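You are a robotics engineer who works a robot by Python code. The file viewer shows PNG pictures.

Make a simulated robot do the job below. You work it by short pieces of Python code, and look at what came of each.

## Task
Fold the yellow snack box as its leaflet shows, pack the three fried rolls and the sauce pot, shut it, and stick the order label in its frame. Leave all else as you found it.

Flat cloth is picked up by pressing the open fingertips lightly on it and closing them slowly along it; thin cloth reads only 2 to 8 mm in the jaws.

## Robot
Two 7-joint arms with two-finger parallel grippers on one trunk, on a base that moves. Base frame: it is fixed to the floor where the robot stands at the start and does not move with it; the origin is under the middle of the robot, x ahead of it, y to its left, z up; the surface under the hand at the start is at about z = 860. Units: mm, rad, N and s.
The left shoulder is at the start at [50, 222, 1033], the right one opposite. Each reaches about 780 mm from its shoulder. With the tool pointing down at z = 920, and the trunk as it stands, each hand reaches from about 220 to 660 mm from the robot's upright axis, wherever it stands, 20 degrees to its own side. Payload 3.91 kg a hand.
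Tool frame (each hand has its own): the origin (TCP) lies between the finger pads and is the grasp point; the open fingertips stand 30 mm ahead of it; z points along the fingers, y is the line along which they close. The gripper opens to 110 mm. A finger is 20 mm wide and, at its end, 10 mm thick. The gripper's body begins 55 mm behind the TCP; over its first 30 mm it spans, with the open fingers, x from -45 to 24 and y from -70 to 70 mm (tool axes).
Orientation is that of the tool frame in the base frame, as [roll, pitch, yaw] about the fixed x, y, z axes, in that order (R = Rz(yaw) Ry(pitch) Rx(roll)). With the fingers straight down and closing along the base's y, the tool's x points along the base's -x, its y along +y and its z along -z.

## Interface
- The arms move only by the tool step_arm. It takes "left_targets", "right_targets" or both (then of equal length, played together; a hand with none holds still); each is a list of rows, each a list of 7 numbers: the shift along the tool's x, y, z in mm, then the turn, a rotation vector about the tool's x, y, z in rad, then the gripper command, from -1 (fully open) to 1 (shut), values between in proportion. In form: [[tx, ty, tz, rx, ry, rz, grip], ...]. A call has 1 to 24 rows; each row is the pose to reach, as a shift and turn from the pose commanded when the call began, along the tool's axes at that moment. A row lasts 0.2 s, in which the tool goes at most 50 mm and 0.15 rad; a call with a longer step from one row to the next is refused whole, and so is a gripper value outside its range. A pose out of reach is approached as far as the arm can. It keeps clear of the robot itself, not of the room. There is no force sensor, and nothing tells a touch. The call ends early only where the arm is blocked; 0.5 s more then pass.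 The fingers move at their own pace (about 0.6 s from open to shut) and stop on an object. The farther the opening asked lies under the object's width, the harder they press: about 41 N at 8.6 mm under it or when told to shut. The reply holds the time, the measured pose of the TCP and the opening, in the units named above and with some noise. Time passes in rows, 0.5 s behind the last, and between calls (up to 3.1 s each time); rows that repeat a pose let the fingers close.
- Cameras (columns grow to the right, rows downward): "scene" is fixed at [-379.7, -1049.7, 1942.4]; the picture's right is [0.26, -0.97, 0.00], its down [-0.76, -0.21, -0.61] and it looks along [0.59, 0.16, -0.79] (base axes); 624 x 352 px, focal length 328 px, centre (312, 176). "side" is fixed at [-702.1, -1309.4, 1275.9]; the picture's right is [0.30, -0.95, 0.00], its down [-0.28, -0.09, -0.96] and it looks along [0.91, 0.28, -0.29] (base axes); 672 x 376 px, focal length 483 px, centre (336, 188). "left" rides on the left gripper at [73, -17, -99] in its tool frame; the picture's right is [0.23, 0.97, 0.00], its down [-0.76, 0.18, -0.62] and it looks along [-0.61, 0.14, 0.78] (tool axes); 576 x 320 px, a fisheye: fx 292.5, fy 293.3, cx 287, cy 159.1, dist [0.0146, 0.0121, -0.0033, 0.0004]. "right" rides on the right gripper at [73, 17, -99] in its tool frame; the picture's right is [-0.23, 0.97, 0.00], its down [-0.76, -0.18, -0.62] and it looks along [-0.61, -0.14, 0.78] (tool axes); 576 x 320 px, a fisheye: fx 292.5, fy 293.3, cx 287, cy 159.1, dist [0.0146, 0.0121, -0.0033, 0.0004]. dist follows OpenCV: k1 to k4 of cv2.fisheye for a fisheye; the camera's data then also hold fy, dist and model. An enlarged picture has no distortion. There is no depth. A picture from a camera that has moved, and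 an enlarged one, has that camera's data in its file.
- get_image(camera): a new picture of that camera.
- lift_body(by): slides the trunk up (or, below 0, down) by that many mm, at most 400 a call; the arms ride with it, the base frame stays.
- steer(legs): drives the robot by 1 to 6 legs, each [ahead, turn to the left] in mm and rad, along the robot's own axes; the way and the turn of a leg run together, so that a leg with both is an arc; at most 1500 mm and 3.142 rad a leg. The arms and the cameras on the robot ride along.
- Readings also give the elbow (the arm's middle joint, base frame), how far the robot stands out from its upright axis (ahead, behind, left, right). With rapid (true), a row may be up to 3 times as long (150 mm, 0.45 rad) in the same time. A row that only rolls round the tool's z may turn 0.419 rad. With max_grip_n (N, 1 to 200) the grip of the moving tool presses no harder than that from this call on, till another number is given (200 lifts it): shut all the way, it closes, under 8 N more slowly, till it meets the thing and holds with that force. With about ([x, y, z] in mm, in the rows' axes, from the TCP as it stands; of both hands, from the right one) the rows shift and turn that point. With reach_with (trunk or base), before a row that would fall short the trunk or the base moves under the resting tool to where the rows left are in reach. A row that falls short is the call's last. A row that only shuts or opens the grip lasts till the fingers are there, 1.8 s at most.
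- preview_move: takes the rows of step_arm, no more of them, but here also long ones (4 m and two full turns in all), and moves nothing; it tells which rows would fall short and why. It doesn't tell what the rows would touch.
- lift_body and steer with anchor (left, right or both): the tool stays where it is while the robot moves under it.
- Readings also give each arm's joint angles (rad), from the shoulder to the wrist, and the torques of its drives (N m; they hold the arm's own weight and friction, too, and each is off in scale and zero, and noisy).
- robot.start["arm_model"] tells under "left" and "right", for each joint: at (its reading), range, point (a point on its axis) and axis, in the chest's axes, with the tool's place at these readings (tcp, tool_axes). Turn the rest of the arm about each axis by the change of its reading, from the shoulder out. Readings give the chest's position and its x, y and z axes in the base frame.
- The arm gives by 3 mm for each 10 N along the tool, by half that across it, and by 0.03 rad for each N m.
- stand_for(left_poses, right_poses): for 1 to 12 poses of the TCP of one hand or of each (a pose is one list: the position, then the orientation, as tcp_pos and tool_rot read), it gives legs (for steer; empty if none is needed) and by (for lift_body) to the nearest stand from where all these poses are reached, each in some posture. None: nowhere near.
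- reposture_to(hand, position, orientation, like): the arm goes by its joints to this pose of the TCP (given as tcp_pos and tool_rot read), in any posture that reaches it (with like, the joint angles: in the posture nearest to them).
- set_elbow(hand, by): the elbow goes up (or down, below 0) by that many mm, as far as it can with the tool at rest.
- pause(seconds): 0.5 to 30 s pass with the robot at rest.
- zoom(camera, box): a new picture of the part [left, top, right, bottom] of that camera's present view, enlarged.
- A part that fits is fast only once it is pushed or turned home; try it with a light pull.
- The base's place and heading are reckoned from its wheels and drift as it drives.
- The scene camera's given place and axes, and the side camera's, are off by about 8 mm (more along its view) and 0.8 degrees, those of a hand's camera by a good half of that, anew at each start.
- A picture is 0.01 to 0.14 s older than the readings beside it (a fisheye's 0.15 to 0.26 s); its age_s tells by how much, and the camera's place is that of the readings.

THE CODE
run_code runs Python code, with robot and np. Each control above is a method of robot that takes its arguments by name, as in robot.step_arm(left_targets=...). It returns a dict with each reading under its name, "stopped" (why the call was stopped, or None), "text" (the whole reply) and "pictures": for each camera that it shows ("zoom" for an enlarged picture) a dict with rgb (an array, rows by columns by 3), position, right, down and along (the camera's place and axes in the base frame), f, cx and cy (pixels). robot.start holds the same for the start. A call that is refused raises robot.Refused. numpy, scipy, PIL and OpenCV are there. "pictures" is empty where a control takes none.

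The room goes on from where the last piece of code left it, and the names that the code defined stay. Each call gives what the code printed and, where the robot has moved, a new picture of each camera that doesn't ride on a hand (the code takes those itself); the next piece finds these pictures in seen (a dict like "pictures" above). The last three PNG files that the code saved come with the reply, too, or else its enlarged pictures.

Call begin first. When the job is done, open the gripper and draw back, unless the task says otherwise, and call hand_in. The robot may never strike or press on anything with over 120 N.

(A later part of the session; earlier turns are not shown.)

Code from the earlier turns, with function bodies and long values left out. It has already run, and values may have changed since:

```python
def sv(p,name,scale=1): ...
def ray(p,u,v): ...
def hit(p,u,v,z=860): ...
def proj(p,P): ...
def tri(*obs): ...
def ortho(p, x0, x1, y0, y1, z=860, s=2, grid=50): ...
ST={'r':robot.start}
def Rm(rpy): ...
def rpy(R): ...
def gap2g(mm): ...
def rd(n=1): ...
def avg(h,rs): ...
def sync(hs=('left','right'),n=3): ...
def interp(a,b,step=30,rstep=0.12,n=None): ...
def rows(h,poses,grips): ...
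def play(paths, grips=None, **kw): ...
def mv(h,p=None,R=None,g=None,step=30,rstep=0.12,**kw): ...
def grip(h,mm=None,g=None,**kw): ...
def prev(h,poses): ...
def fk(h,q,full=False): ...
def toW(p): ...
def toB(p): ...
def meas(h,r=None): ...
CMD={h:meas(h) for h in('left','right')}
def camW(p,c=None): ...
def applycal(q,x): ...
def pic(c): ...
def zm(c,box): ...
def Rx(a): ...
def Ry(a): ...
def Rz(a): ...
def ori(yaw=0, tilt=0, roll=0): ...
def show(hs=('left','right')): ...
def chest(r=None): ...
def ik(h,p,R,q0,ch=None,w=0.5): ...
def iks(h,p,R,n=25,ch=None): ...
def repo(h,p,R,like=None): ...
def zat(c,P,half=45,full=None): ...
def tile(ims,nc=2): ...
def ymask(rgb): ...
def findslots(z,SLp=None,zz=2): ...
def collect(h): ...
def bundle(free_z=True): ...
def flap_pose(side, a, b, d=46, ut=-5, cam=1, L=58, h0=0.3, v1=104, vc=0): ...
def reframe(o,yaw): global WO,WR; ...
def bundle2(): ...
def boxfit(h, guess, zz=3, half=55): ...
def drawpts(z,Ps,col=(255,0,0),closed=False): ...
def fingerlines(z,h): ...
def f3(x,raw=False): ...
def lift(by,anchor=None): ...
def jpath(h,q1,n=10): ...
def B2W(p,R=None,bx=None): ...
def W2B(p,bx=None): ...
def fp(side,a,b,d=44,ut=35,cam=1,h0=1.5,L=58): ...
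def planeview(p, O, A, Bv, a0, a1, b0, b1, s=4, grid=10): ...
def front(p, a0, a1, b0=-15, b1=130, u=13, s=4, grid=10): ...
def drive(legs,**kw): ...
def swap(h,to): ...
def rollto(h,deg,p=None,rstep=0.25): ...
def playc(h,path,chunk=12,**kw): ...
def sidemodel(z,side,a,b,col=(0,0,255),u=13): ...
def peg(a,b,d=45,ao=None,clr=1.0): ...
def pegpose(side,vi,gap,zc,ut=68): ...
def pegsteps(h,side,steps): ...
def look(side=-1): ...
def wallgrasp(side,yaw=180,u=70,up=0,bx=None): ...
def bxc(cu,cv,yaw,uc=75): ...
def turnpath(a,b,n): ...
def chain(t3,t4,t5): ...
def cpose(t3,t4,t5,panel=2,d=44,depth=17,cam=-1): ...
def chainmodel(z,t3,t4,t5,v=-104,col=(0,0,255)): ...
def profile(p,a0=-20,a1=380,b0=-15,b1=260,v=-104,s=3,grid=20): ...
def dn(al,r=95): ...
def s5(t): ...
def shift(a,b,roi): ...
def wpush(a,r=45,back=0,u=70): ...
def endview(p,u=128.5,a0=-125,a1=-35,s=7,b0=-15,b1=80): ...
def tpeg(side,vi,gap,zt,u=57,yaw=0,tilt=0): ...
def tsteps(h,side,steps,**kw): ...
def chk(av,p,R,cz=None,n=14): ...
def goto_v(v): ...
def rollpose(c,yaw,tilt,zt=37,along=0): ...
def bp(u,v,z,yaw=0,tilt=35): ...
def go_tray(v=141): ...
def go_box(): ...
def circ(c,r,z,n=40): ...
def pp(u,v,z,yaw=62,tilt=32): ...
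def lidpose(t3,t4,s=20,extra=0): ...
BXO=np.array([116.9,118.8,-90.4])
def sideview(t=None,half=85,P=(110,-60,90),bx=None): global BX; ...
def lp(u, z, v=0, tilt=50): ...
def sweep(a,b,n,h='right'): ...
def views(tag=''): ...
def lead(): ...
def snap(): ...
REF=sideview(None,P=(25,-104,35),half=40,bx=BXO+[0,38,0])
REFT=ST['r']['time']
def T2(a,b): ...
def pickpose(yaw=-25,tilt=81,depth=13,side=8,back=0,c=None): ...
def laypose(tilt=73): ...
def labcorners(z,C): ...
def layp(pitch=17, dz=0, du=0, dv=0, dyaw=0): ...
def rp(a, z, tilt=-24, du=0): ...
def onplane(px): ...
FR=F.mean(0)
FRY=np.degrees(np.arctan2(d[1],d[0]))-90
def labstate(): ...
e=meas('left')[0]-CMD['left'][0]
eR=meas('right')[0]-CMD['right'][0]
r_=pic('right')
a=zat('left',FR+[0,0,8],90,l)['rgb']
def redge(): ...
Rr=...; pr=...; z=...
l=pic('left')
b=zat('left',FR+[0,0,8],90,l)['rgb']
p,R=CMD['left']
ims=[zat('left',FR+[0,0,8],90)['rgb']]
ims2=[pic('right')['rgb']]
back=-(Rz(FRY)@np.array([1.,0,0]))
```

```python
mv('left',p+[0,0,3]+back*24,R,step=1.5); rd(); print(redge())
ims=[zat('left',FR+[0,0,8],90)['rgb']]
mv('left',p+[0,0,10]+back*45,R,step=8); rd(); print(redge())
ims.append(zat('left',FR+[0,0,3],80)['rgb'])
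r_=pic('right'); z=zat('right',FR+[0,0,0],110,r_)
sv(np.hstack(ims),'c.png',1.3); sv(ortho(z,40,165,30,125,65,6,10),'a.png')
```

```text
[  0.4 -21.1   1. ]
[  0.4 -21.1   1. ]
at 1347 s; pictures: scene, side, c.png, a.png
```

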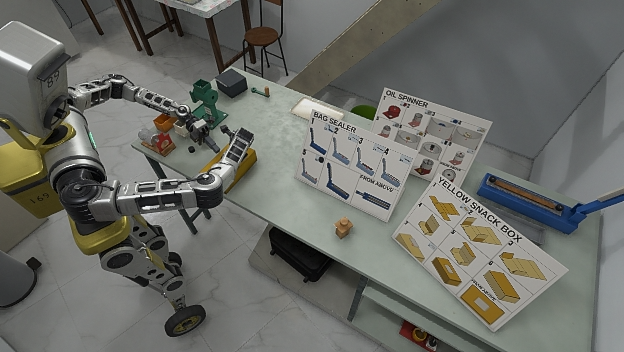

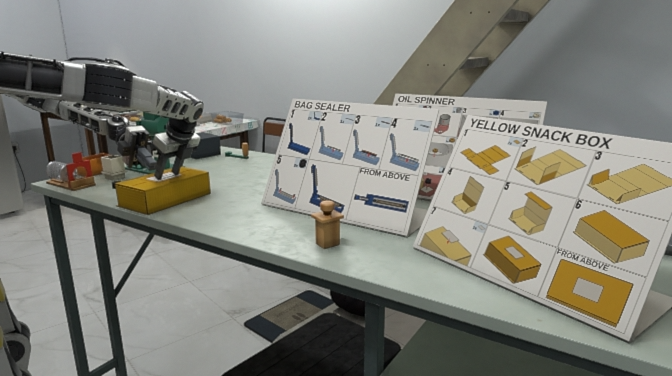

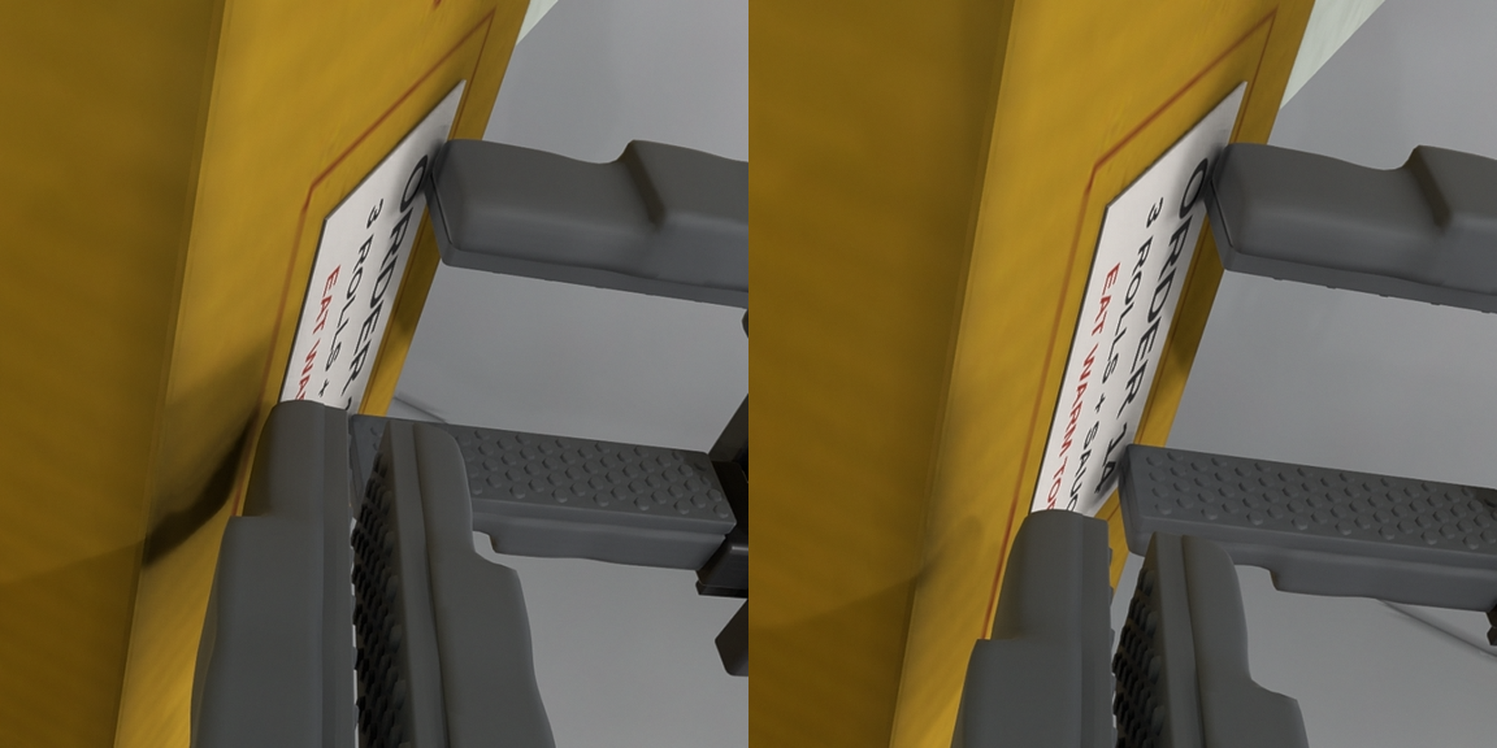

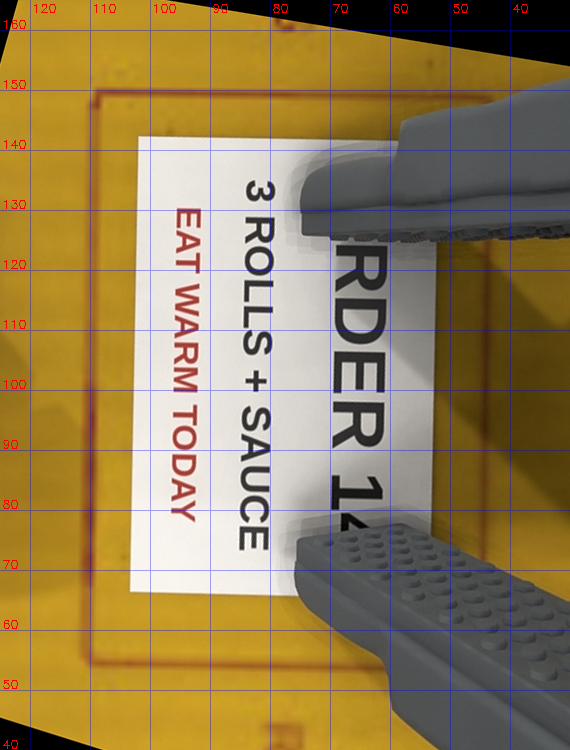

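```python
mv('left',CMD['left'][0]+[5,25,70],step=20); mv('left',np.array([110,260,250.]),ori(-85,58,90),step=25,rstep=0.08); show(('left',))
pr,Rr=rp(4,60,-30); mv('right',pr-eR,Rr,step=2); rd(2); print('edge',redge())
pr,Rr=rp(4,80,-30); mv('right',pr-eR,Rr,step=4)
LCN=np.array([103.8,77.7,65.]); RV=ori(FRY,0)
def press(a,b=0,z=84):
    c=LCN+Rz(FRY)@np.array([a,b,0])
    mv('right',[c[0],c[1],104],RV,step=12,rstep=0.08); mv('right',[c[0],c[1],96],RV,step=4); mv('right',[c[0],c[1],z-2],RV,step=4); rd(2)
    print(a,b,meas('right')[0],CMD['right'][0][2])
    mv('right',[c[0],c[1],104],RV,step=6)
mv('right',CMD['right'][0]+[0,0,5],g=gap2g(50))
for a in (0,-14,14): press(a)
r_=pic('right'); sv(r_['rgb'],'b.png',1.5)
```

```text
left p [108.8 259.7 253.1] err [-1.2 -0.3  3.1] rot err [-0.  -0.5  0.3] gap 3.9 q [1.8, 1.35, -1.94, 2.3, -1.5, 0.42, 1.41] elb [ 30.1 700.7 394.1]
t 1349.5 chest [-316.2  302.1  382.8] head -27.0 out [579.0, 293.0, 573.0, 391.0] stopped None
edge [  0.5 -21.1   0.7]
0 0 [104.1  77.5  96.1] 82.0
-14 0 [104.   91.9  94.9] 82.0
14 0 [105.1  64.1  95.4] 82.0
at 1369 s; pictures: scene, side, b.png
```

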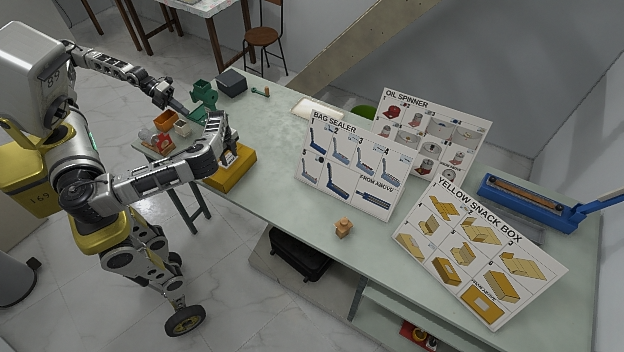

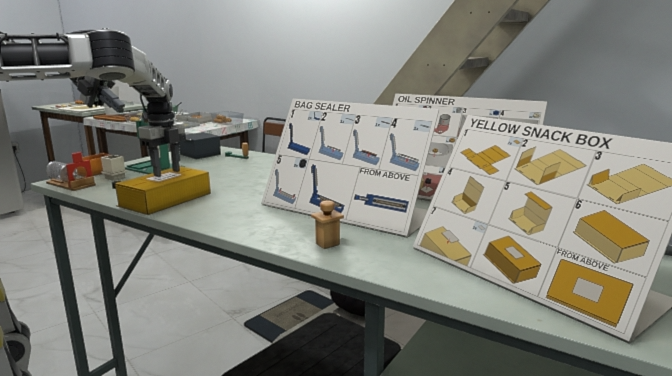

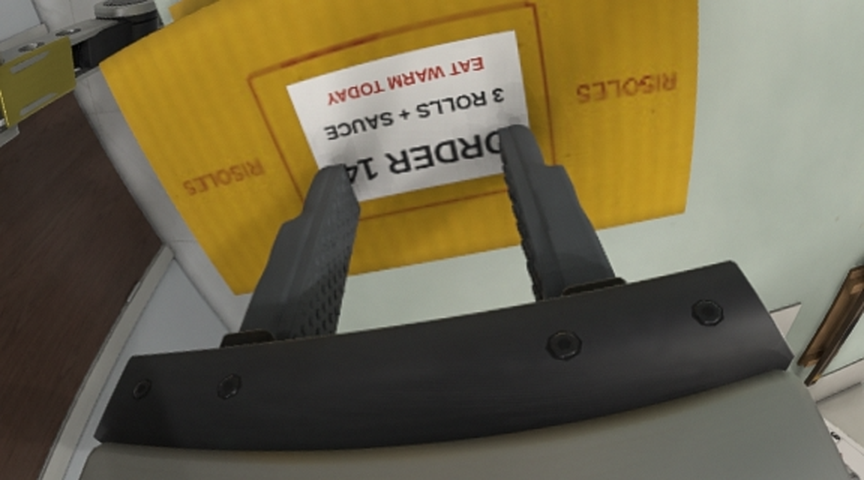

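```python
grip('right',16)
for a in (14,0,-14): press(a)
def labview(name=None):
    mv('right',[104,95,170],RV,g=gap2g(100),step=20); rd(2)
    r_=pic('right'); z=zat('right',FR,90,r_); return ortho(z,35,170,20,135,65,5,10)
A=labview()
mv('right',[103.8,77.7,104],RV,g=gap2g(40),step=20); rd(); mv('right',[103.8,77.7,90],RV,step=3); rd(); print(meas('right')[0])
mv('right',[103.8,70.7,90],RV,step=1.5); rd(); print(meas('right')[0])
mv('right',[103.8,70.7,104],RV,step=4)
B=labview()
sv(np.hstack([A,B]),'a.png')
```

```text
14 0 [103.1  62.8  95. ] 82.0
0 0 [104.9  78.8  95.5] 82.0
-14 0 [105.2  93.1  95. ] 82.0
[104.5  77.2  96.6]
[105.6  72.9  95.9]
at 1395 s; pictures: scene, side, a.png
```

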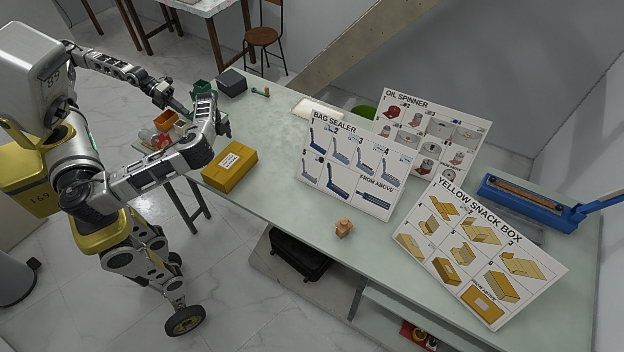

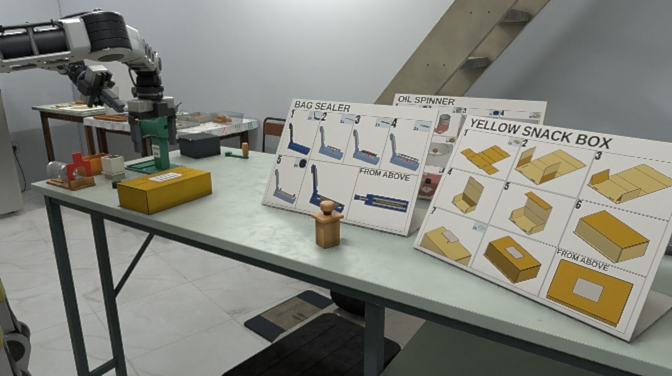

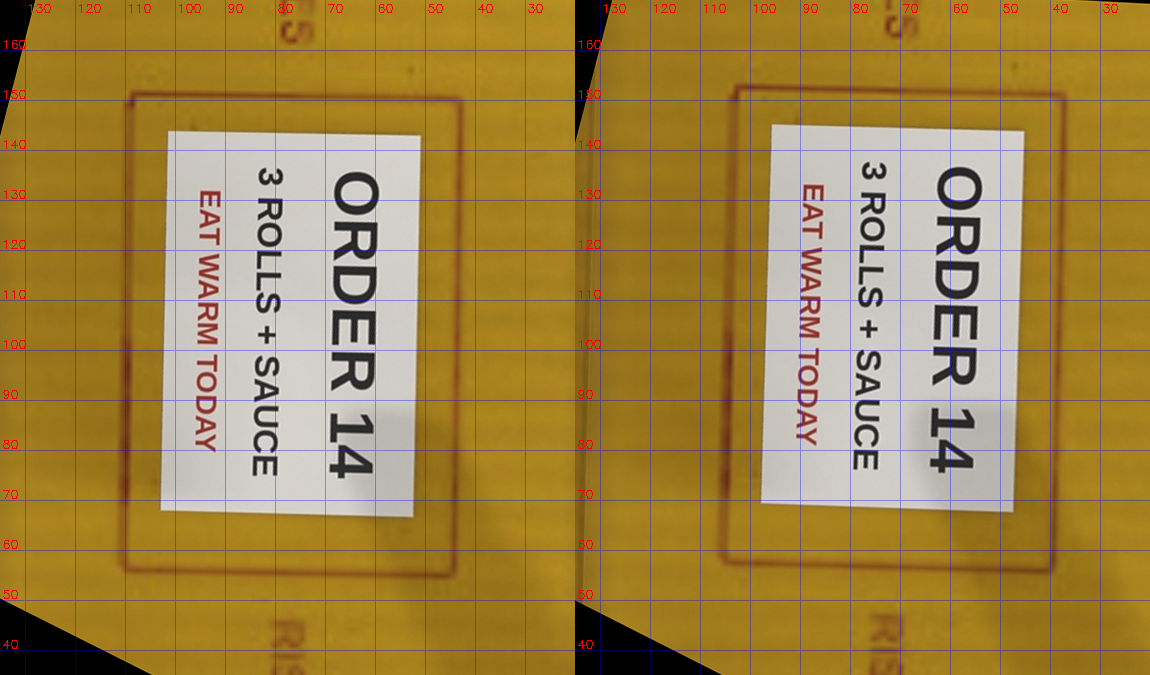

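```python
mv('right',np.array([40,-60,260.]),ori(-60,0),step=30)
BX=np.array([103.5,141.2,-91.3])
VT=(np.array([60,205,110.]),ori(-95,62,90))
t=prev('left',interp(CMD['left'],VT)); print(t[:300])
if 'short' not in t:
    mv('left',*VT,g=gap2g(100),step=20); rd(2); show(('left',))
    l=pic('left'); a=zat('left',B2W([8,55,4]),35,l)['rgb']; b=zat('left',B2W([8,-55,4]),35,l)['rgb']
    sv(np.hstack([a,b]),'a.png',1.3); sv(l['rgb'],'b.png',1.6)
now=sideview(None,P=(25,-104,35),half=40,bx=BXO+[0,32.5,0]); print(ST['r']['time']-REFT)
sv(np.vstack([REF,now]),'c.png',1.4)
```

```text
every row is in reach
left p [ 59.7 205.8 111.7] err [-0.3  0.8  1.7] rot err [-0.1  0.1 -0.1] gap 99.8 q [1.28, 1.04, -1.92, 2.1, -1.99, 0.06, 1.51] elb [ 76.8 632.3 327.3]
t 1400.4 chest [-315.   302.6  381.4] head -27.0 out [531.0, 293.0, 536.0, 453.0] stopped None
167.0
at 1400 s; pictures: scene, side, a.png, b.png, c.png
```

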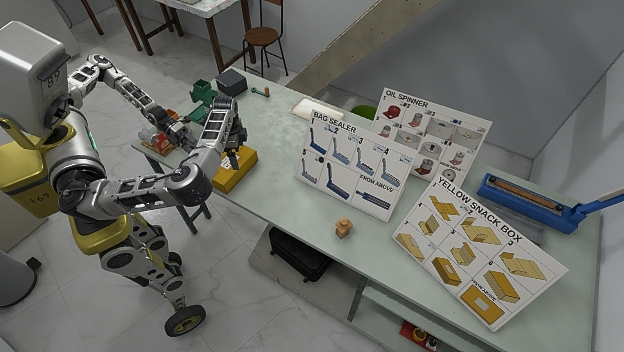

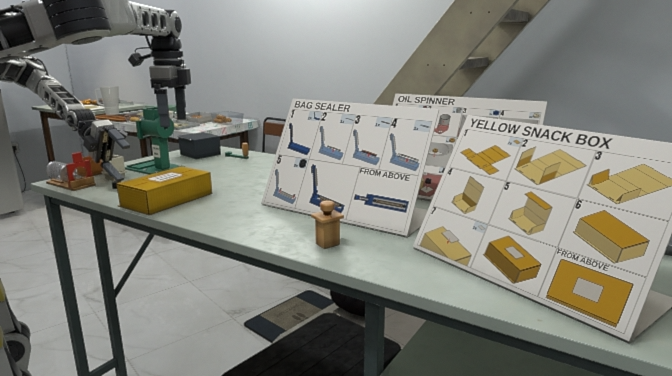

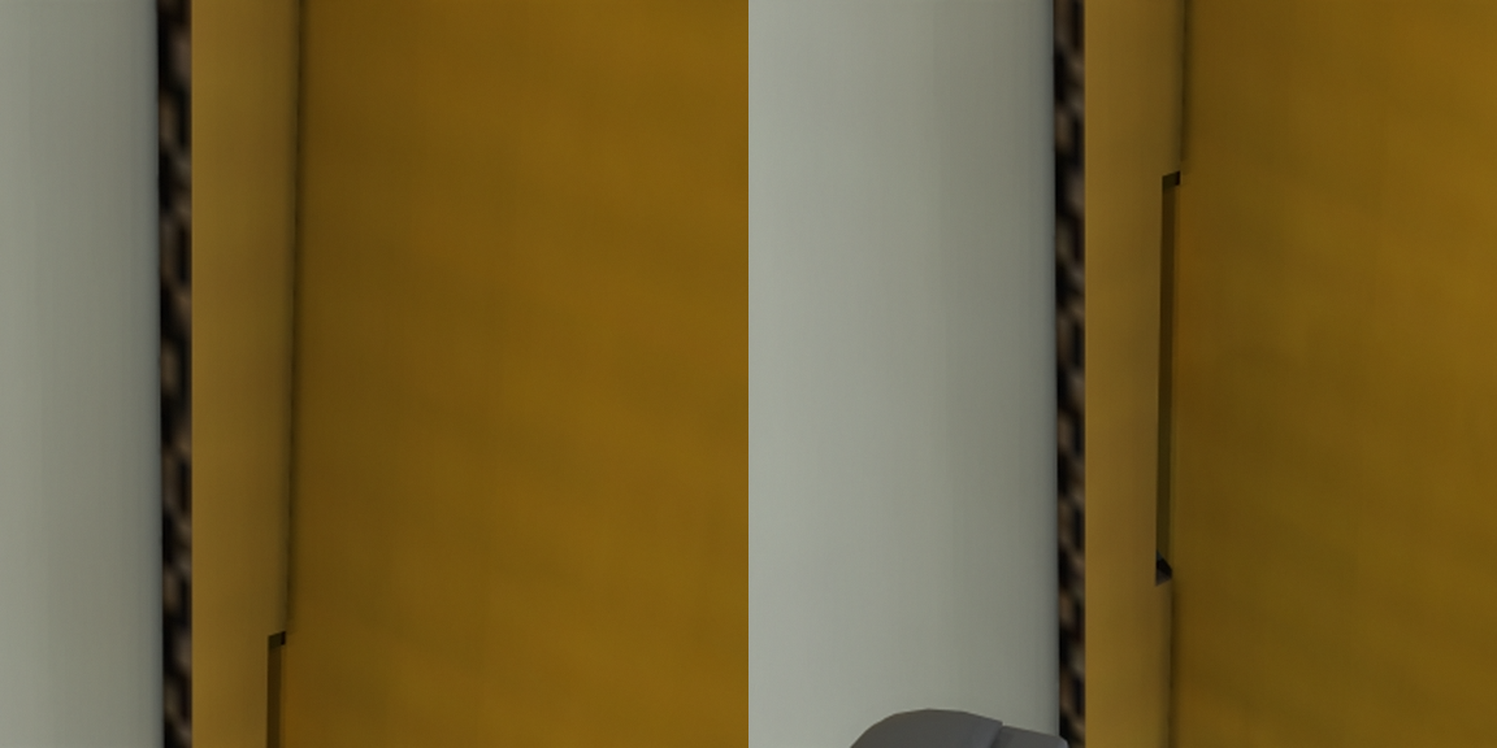

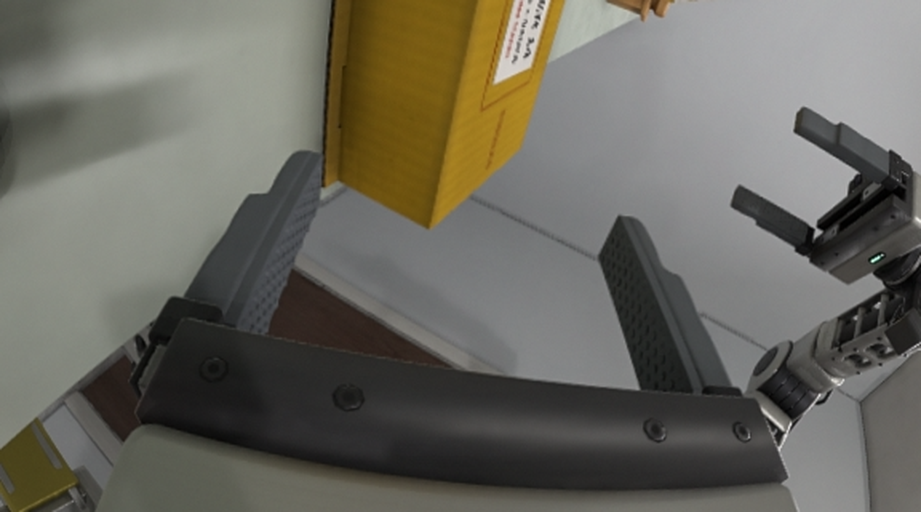

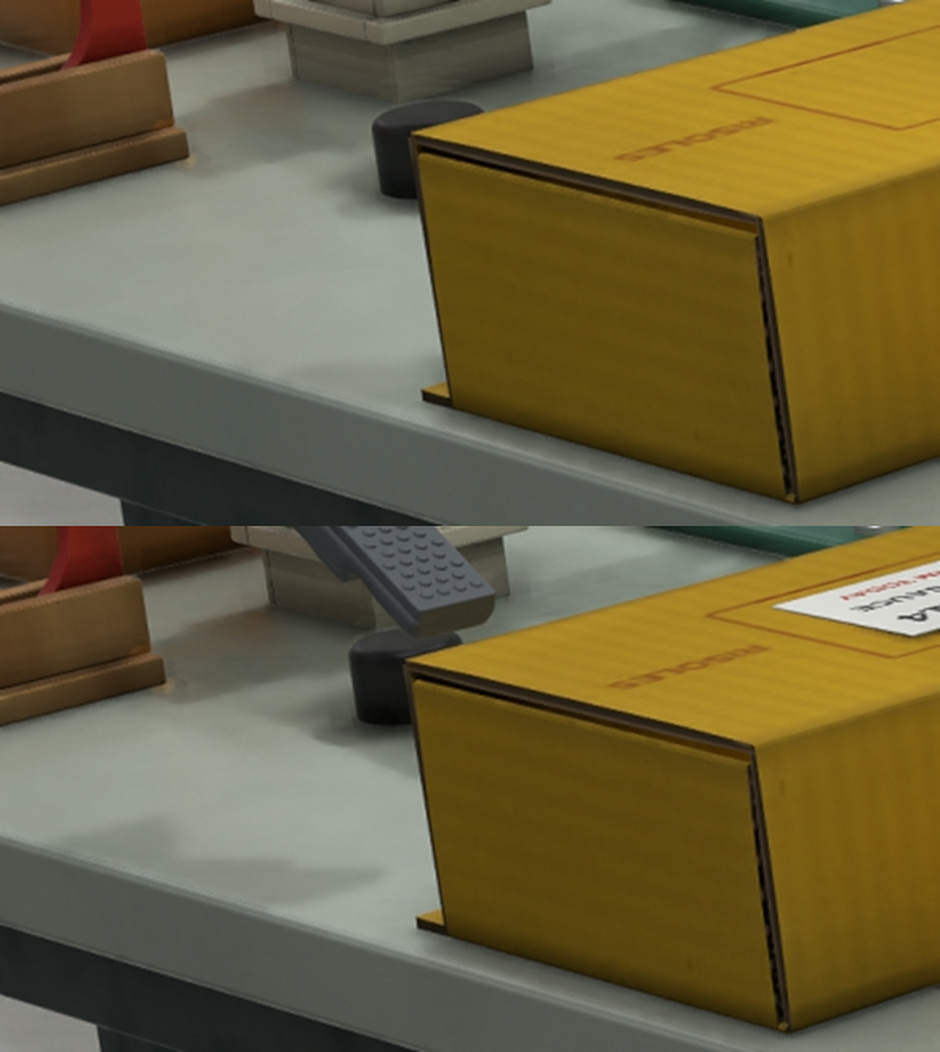

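```python
Va=(np.array([110,190,200.]),ori(-95,55,90)); Vb=(np.array([205,110,175.]),ori(-95,52,90))
t=prev('left',[Va,Vb]); print(t[:300])
if 'short' not in t:
    mv('left',*Va,step=20); mv('left',*Vb,step=20); rd(2); show(('left',))
    l=pic('left'); z=zat('left',B2W([60,90,30]),110,l)
    sv(z['rgb'],'a.png',1.4)
    mv('left',*Va,step=25)
mv('left',np.array([70,270,300.]),ori(-70,50,90),step=25); show()
```

```text
every row is in reach
left p [204.1 111.3 177.7] err [-0.9  1.3  2.7] rot err [-0.1 -0.1  0.1] gap 99.8 q [1.97, 0.4, -2.56, 1.5, -2.59, -0.4, 2.83] elb [107.6 455.6 476.2]
t 1404.8 chest [-315.   302.6  381.4] head -27.0 out [609.0, 293.0, 399.0, 453.0] stopped None
STOP None | time: 1407.1
left_tcp_pos: [384.8, -374.7, 1075.8]
left_tool_rot: [2.188, 0.001, -0.292]
left_finger_gap: 99.8
left_joint angles: [2.213, 0.813, -2.573, 2.154, -2.688, -0.054, 2.78]
left_joint torques: [7.06, -2.91, 3.7, -1.48, 0.01, -0.28, 0.03]
left_elbow: [463.0, 5.8, 1356.8]
left hand out of reach, approached as far as the arm can: row 1 (row 1: joint 3, 5 at its end (1 is at the shoulder); short by 6.0 mm and 0.017 rad)
right_tcp_pos: [254.2, -609.9, 1122.3]
right_tool_rot: [-3.139, 0.001, 1.83]
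right_finger_gap: 99.8
right_joint angles: [1.895, 0.642, -1.798, 1.59, -1.314, 1.539, -1.635]
Traceback (most recent call last):
  File "code175", line 8, in <module>
    mv('left',np.array([70,270,300.]),ori(-70,50,90),step=25); show()
    ~~^^^^^^^^^^^^^^^^^^^^^^^^^^^^^^^^^^^^^^^^^^^^^^^^^^^^^^^
  File "code8", line 50, in mv
    return play({h:interp(CMD[h],(p,R),step,rstep)},{} if g is None else {h:g},**kw)
  File "code8", line 46, in play
    raise RuntimeError('stopped')
RuntimeError: stopped
at 1407 s; pictures: scene, side, a.png
```

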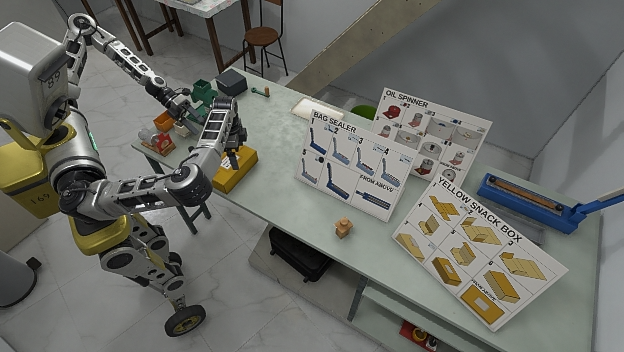

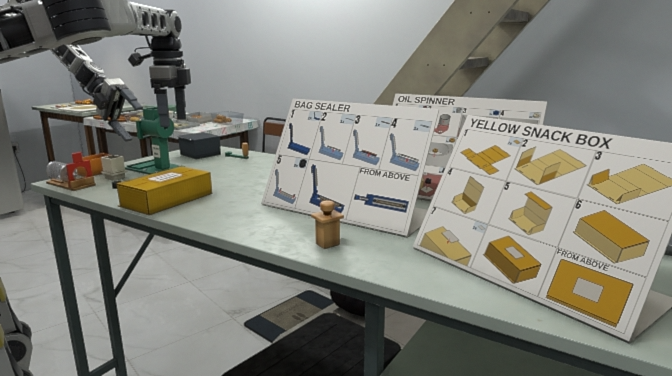

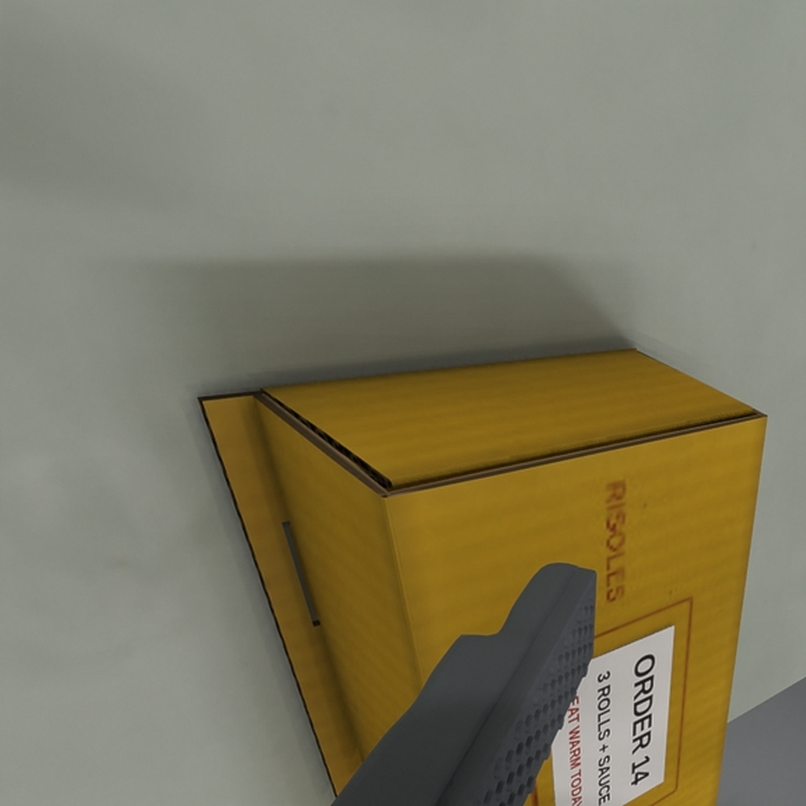

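```python
for h in CMD: CMD[h]=meas(h)
drive([[-220,0]]); show()
S_a=sideview(None,P=(65,-50,35),half=65,bx=BXO+[0,32.5,0])
robot.pause(seconds=30); robot.pause(seconds=30)
S_b=sideview(None,P=(65,-50,35),half=65,bx=BXO+[0,32.5,0])
sv(np.vstack([S_a,S_b]),'a.png',1.4)
s=pic('scene'); sv(zat('scene',[115,80,50],45,s)['rgb'],'b.png',1.6)
sv(np.vstack([robot.start['pictures']['scene']['rgb'],s['rgb']]),'c.png',2)
```

```text
left p [-89.1 295.1 216.5] err [0. 0. 0.] rot err [0. 0. 0.] gap 99.8 q [2.21, 0.81, -2.57, 2.15, -2.69, -0.06, 2.78] elb [-109.7  683.6  493.8]
right p [-153.7   33.9  259.8] err [0. 0. 0.] rot err [0. 0. 0.] gap 99.8 q [1.89, 0.64, -1.8, 1.59, -1.32, 1.54, -1.64] elb [-418.1  -72.4  455.2]
t 1409.0 chest [-508.3  397.2  381.7] head -27.1 out [530.0, 293.0, 504.0, 453.0] stopped None
at 1469 s; pictures: scene, side, a.png, b.png, c.png
```

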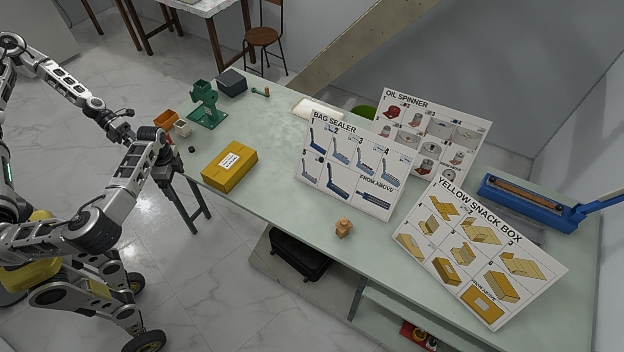

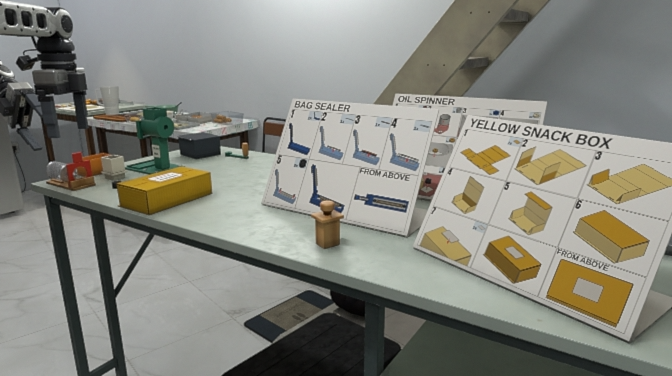

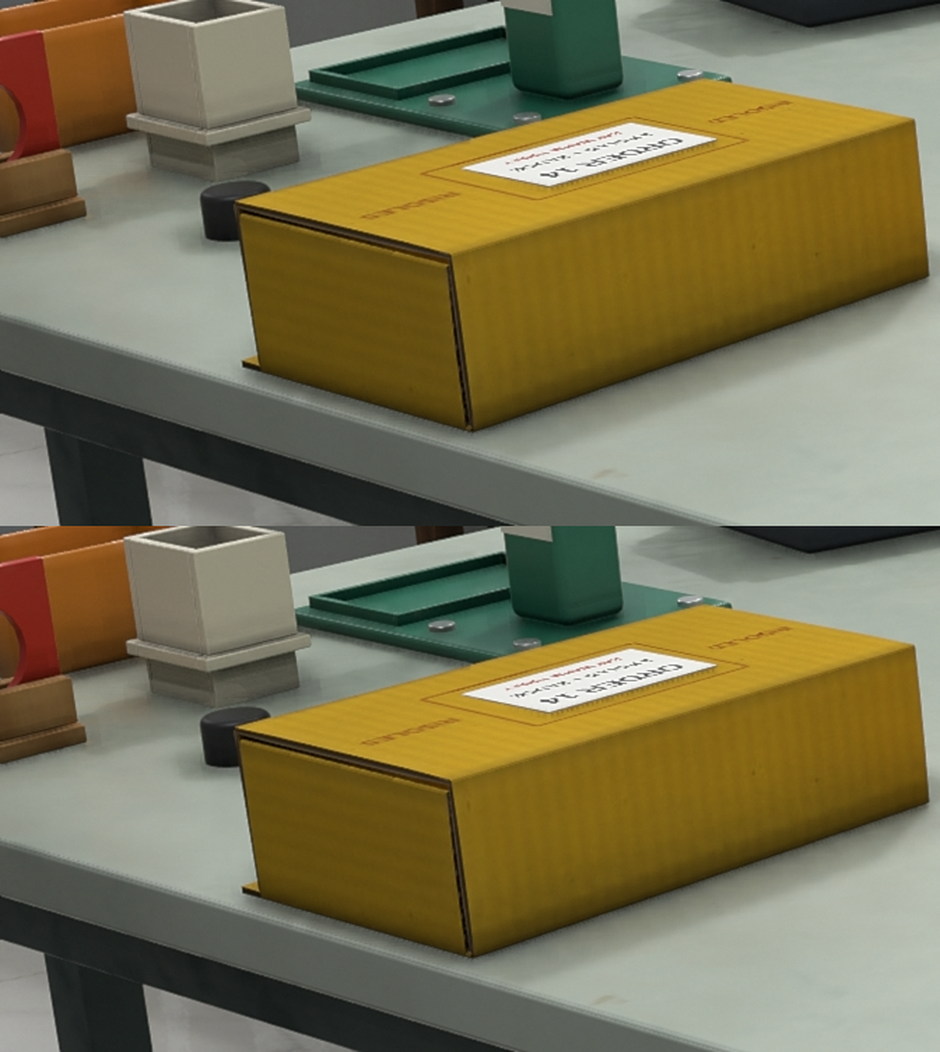

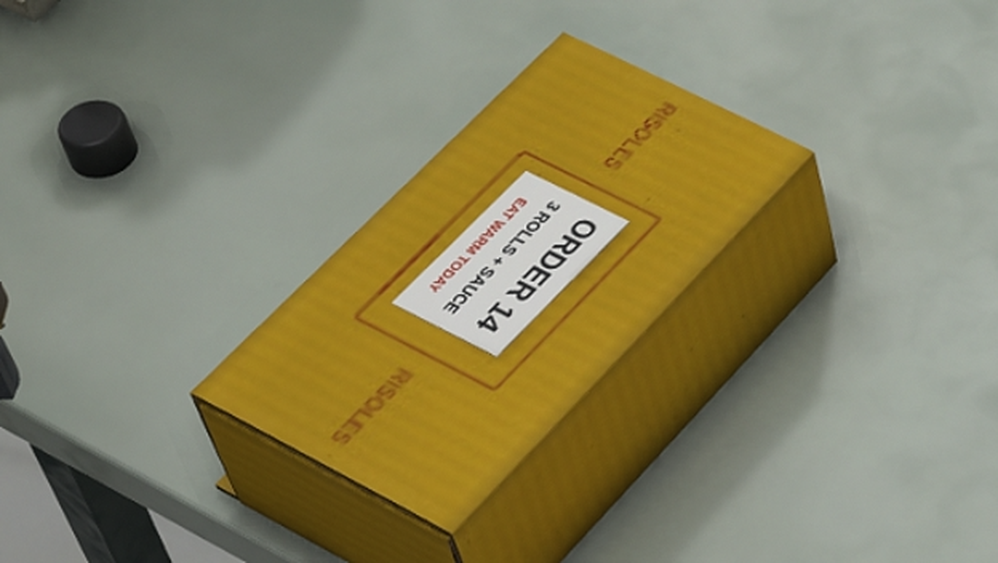

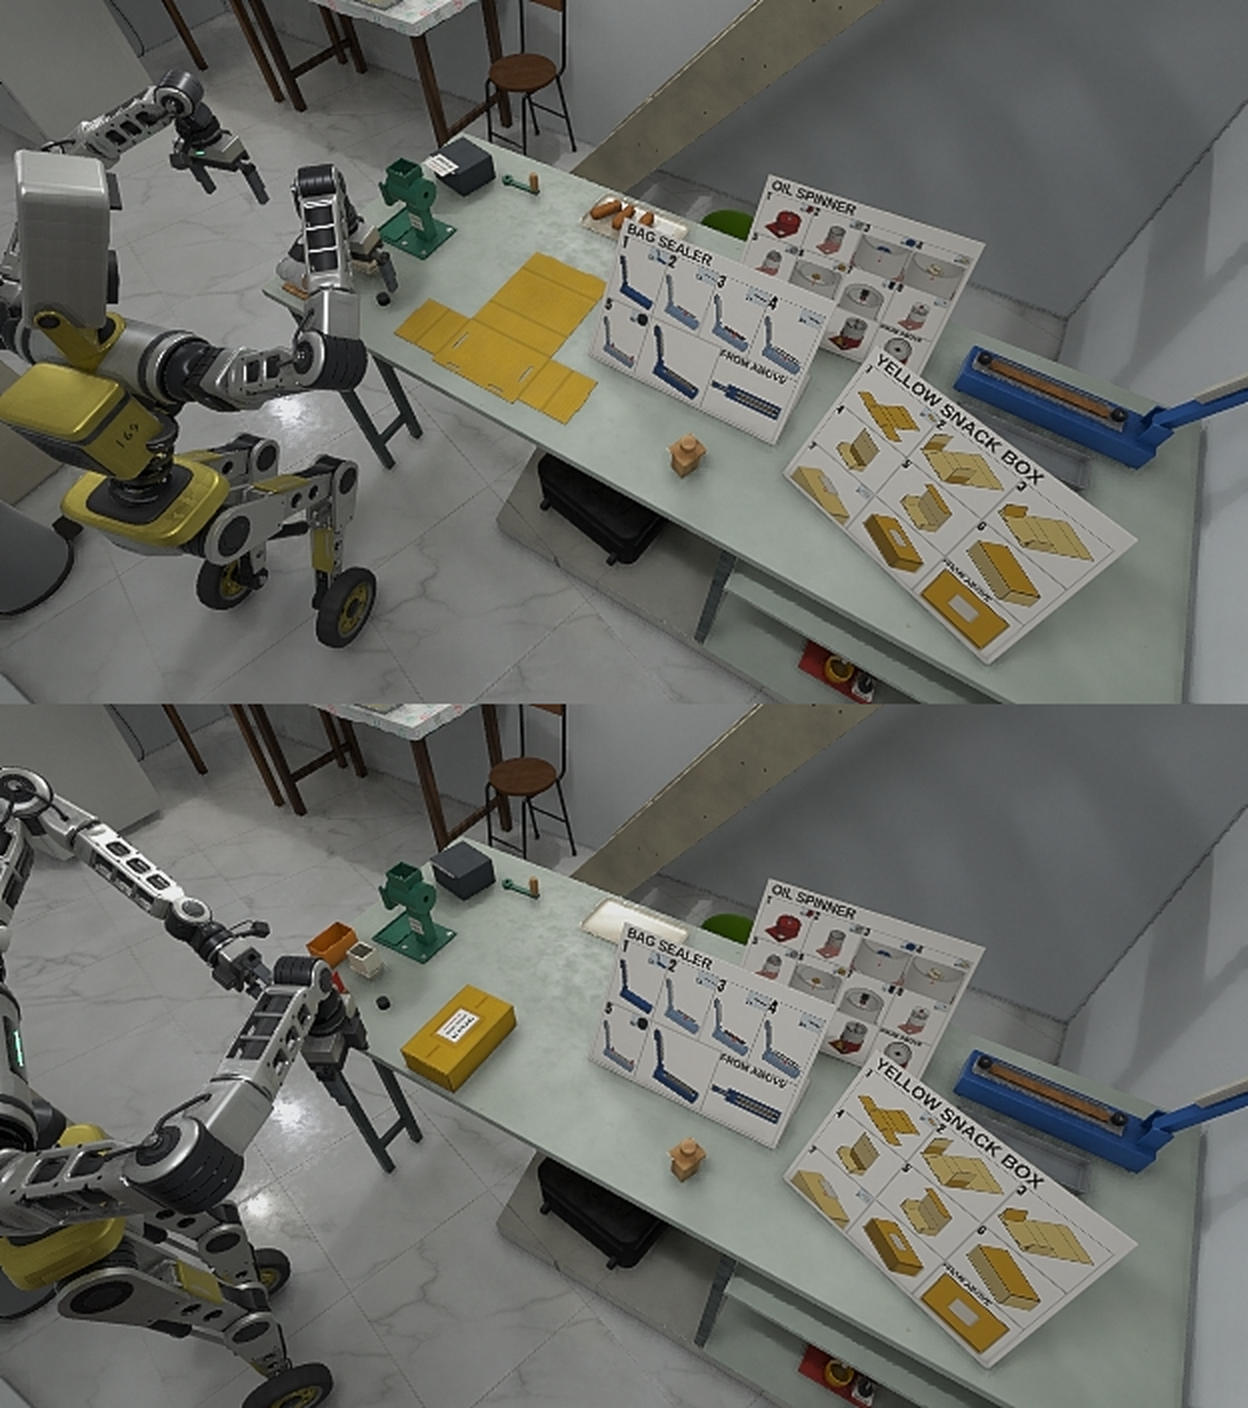

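Request:
hand_in()

```text
Handed in.
```

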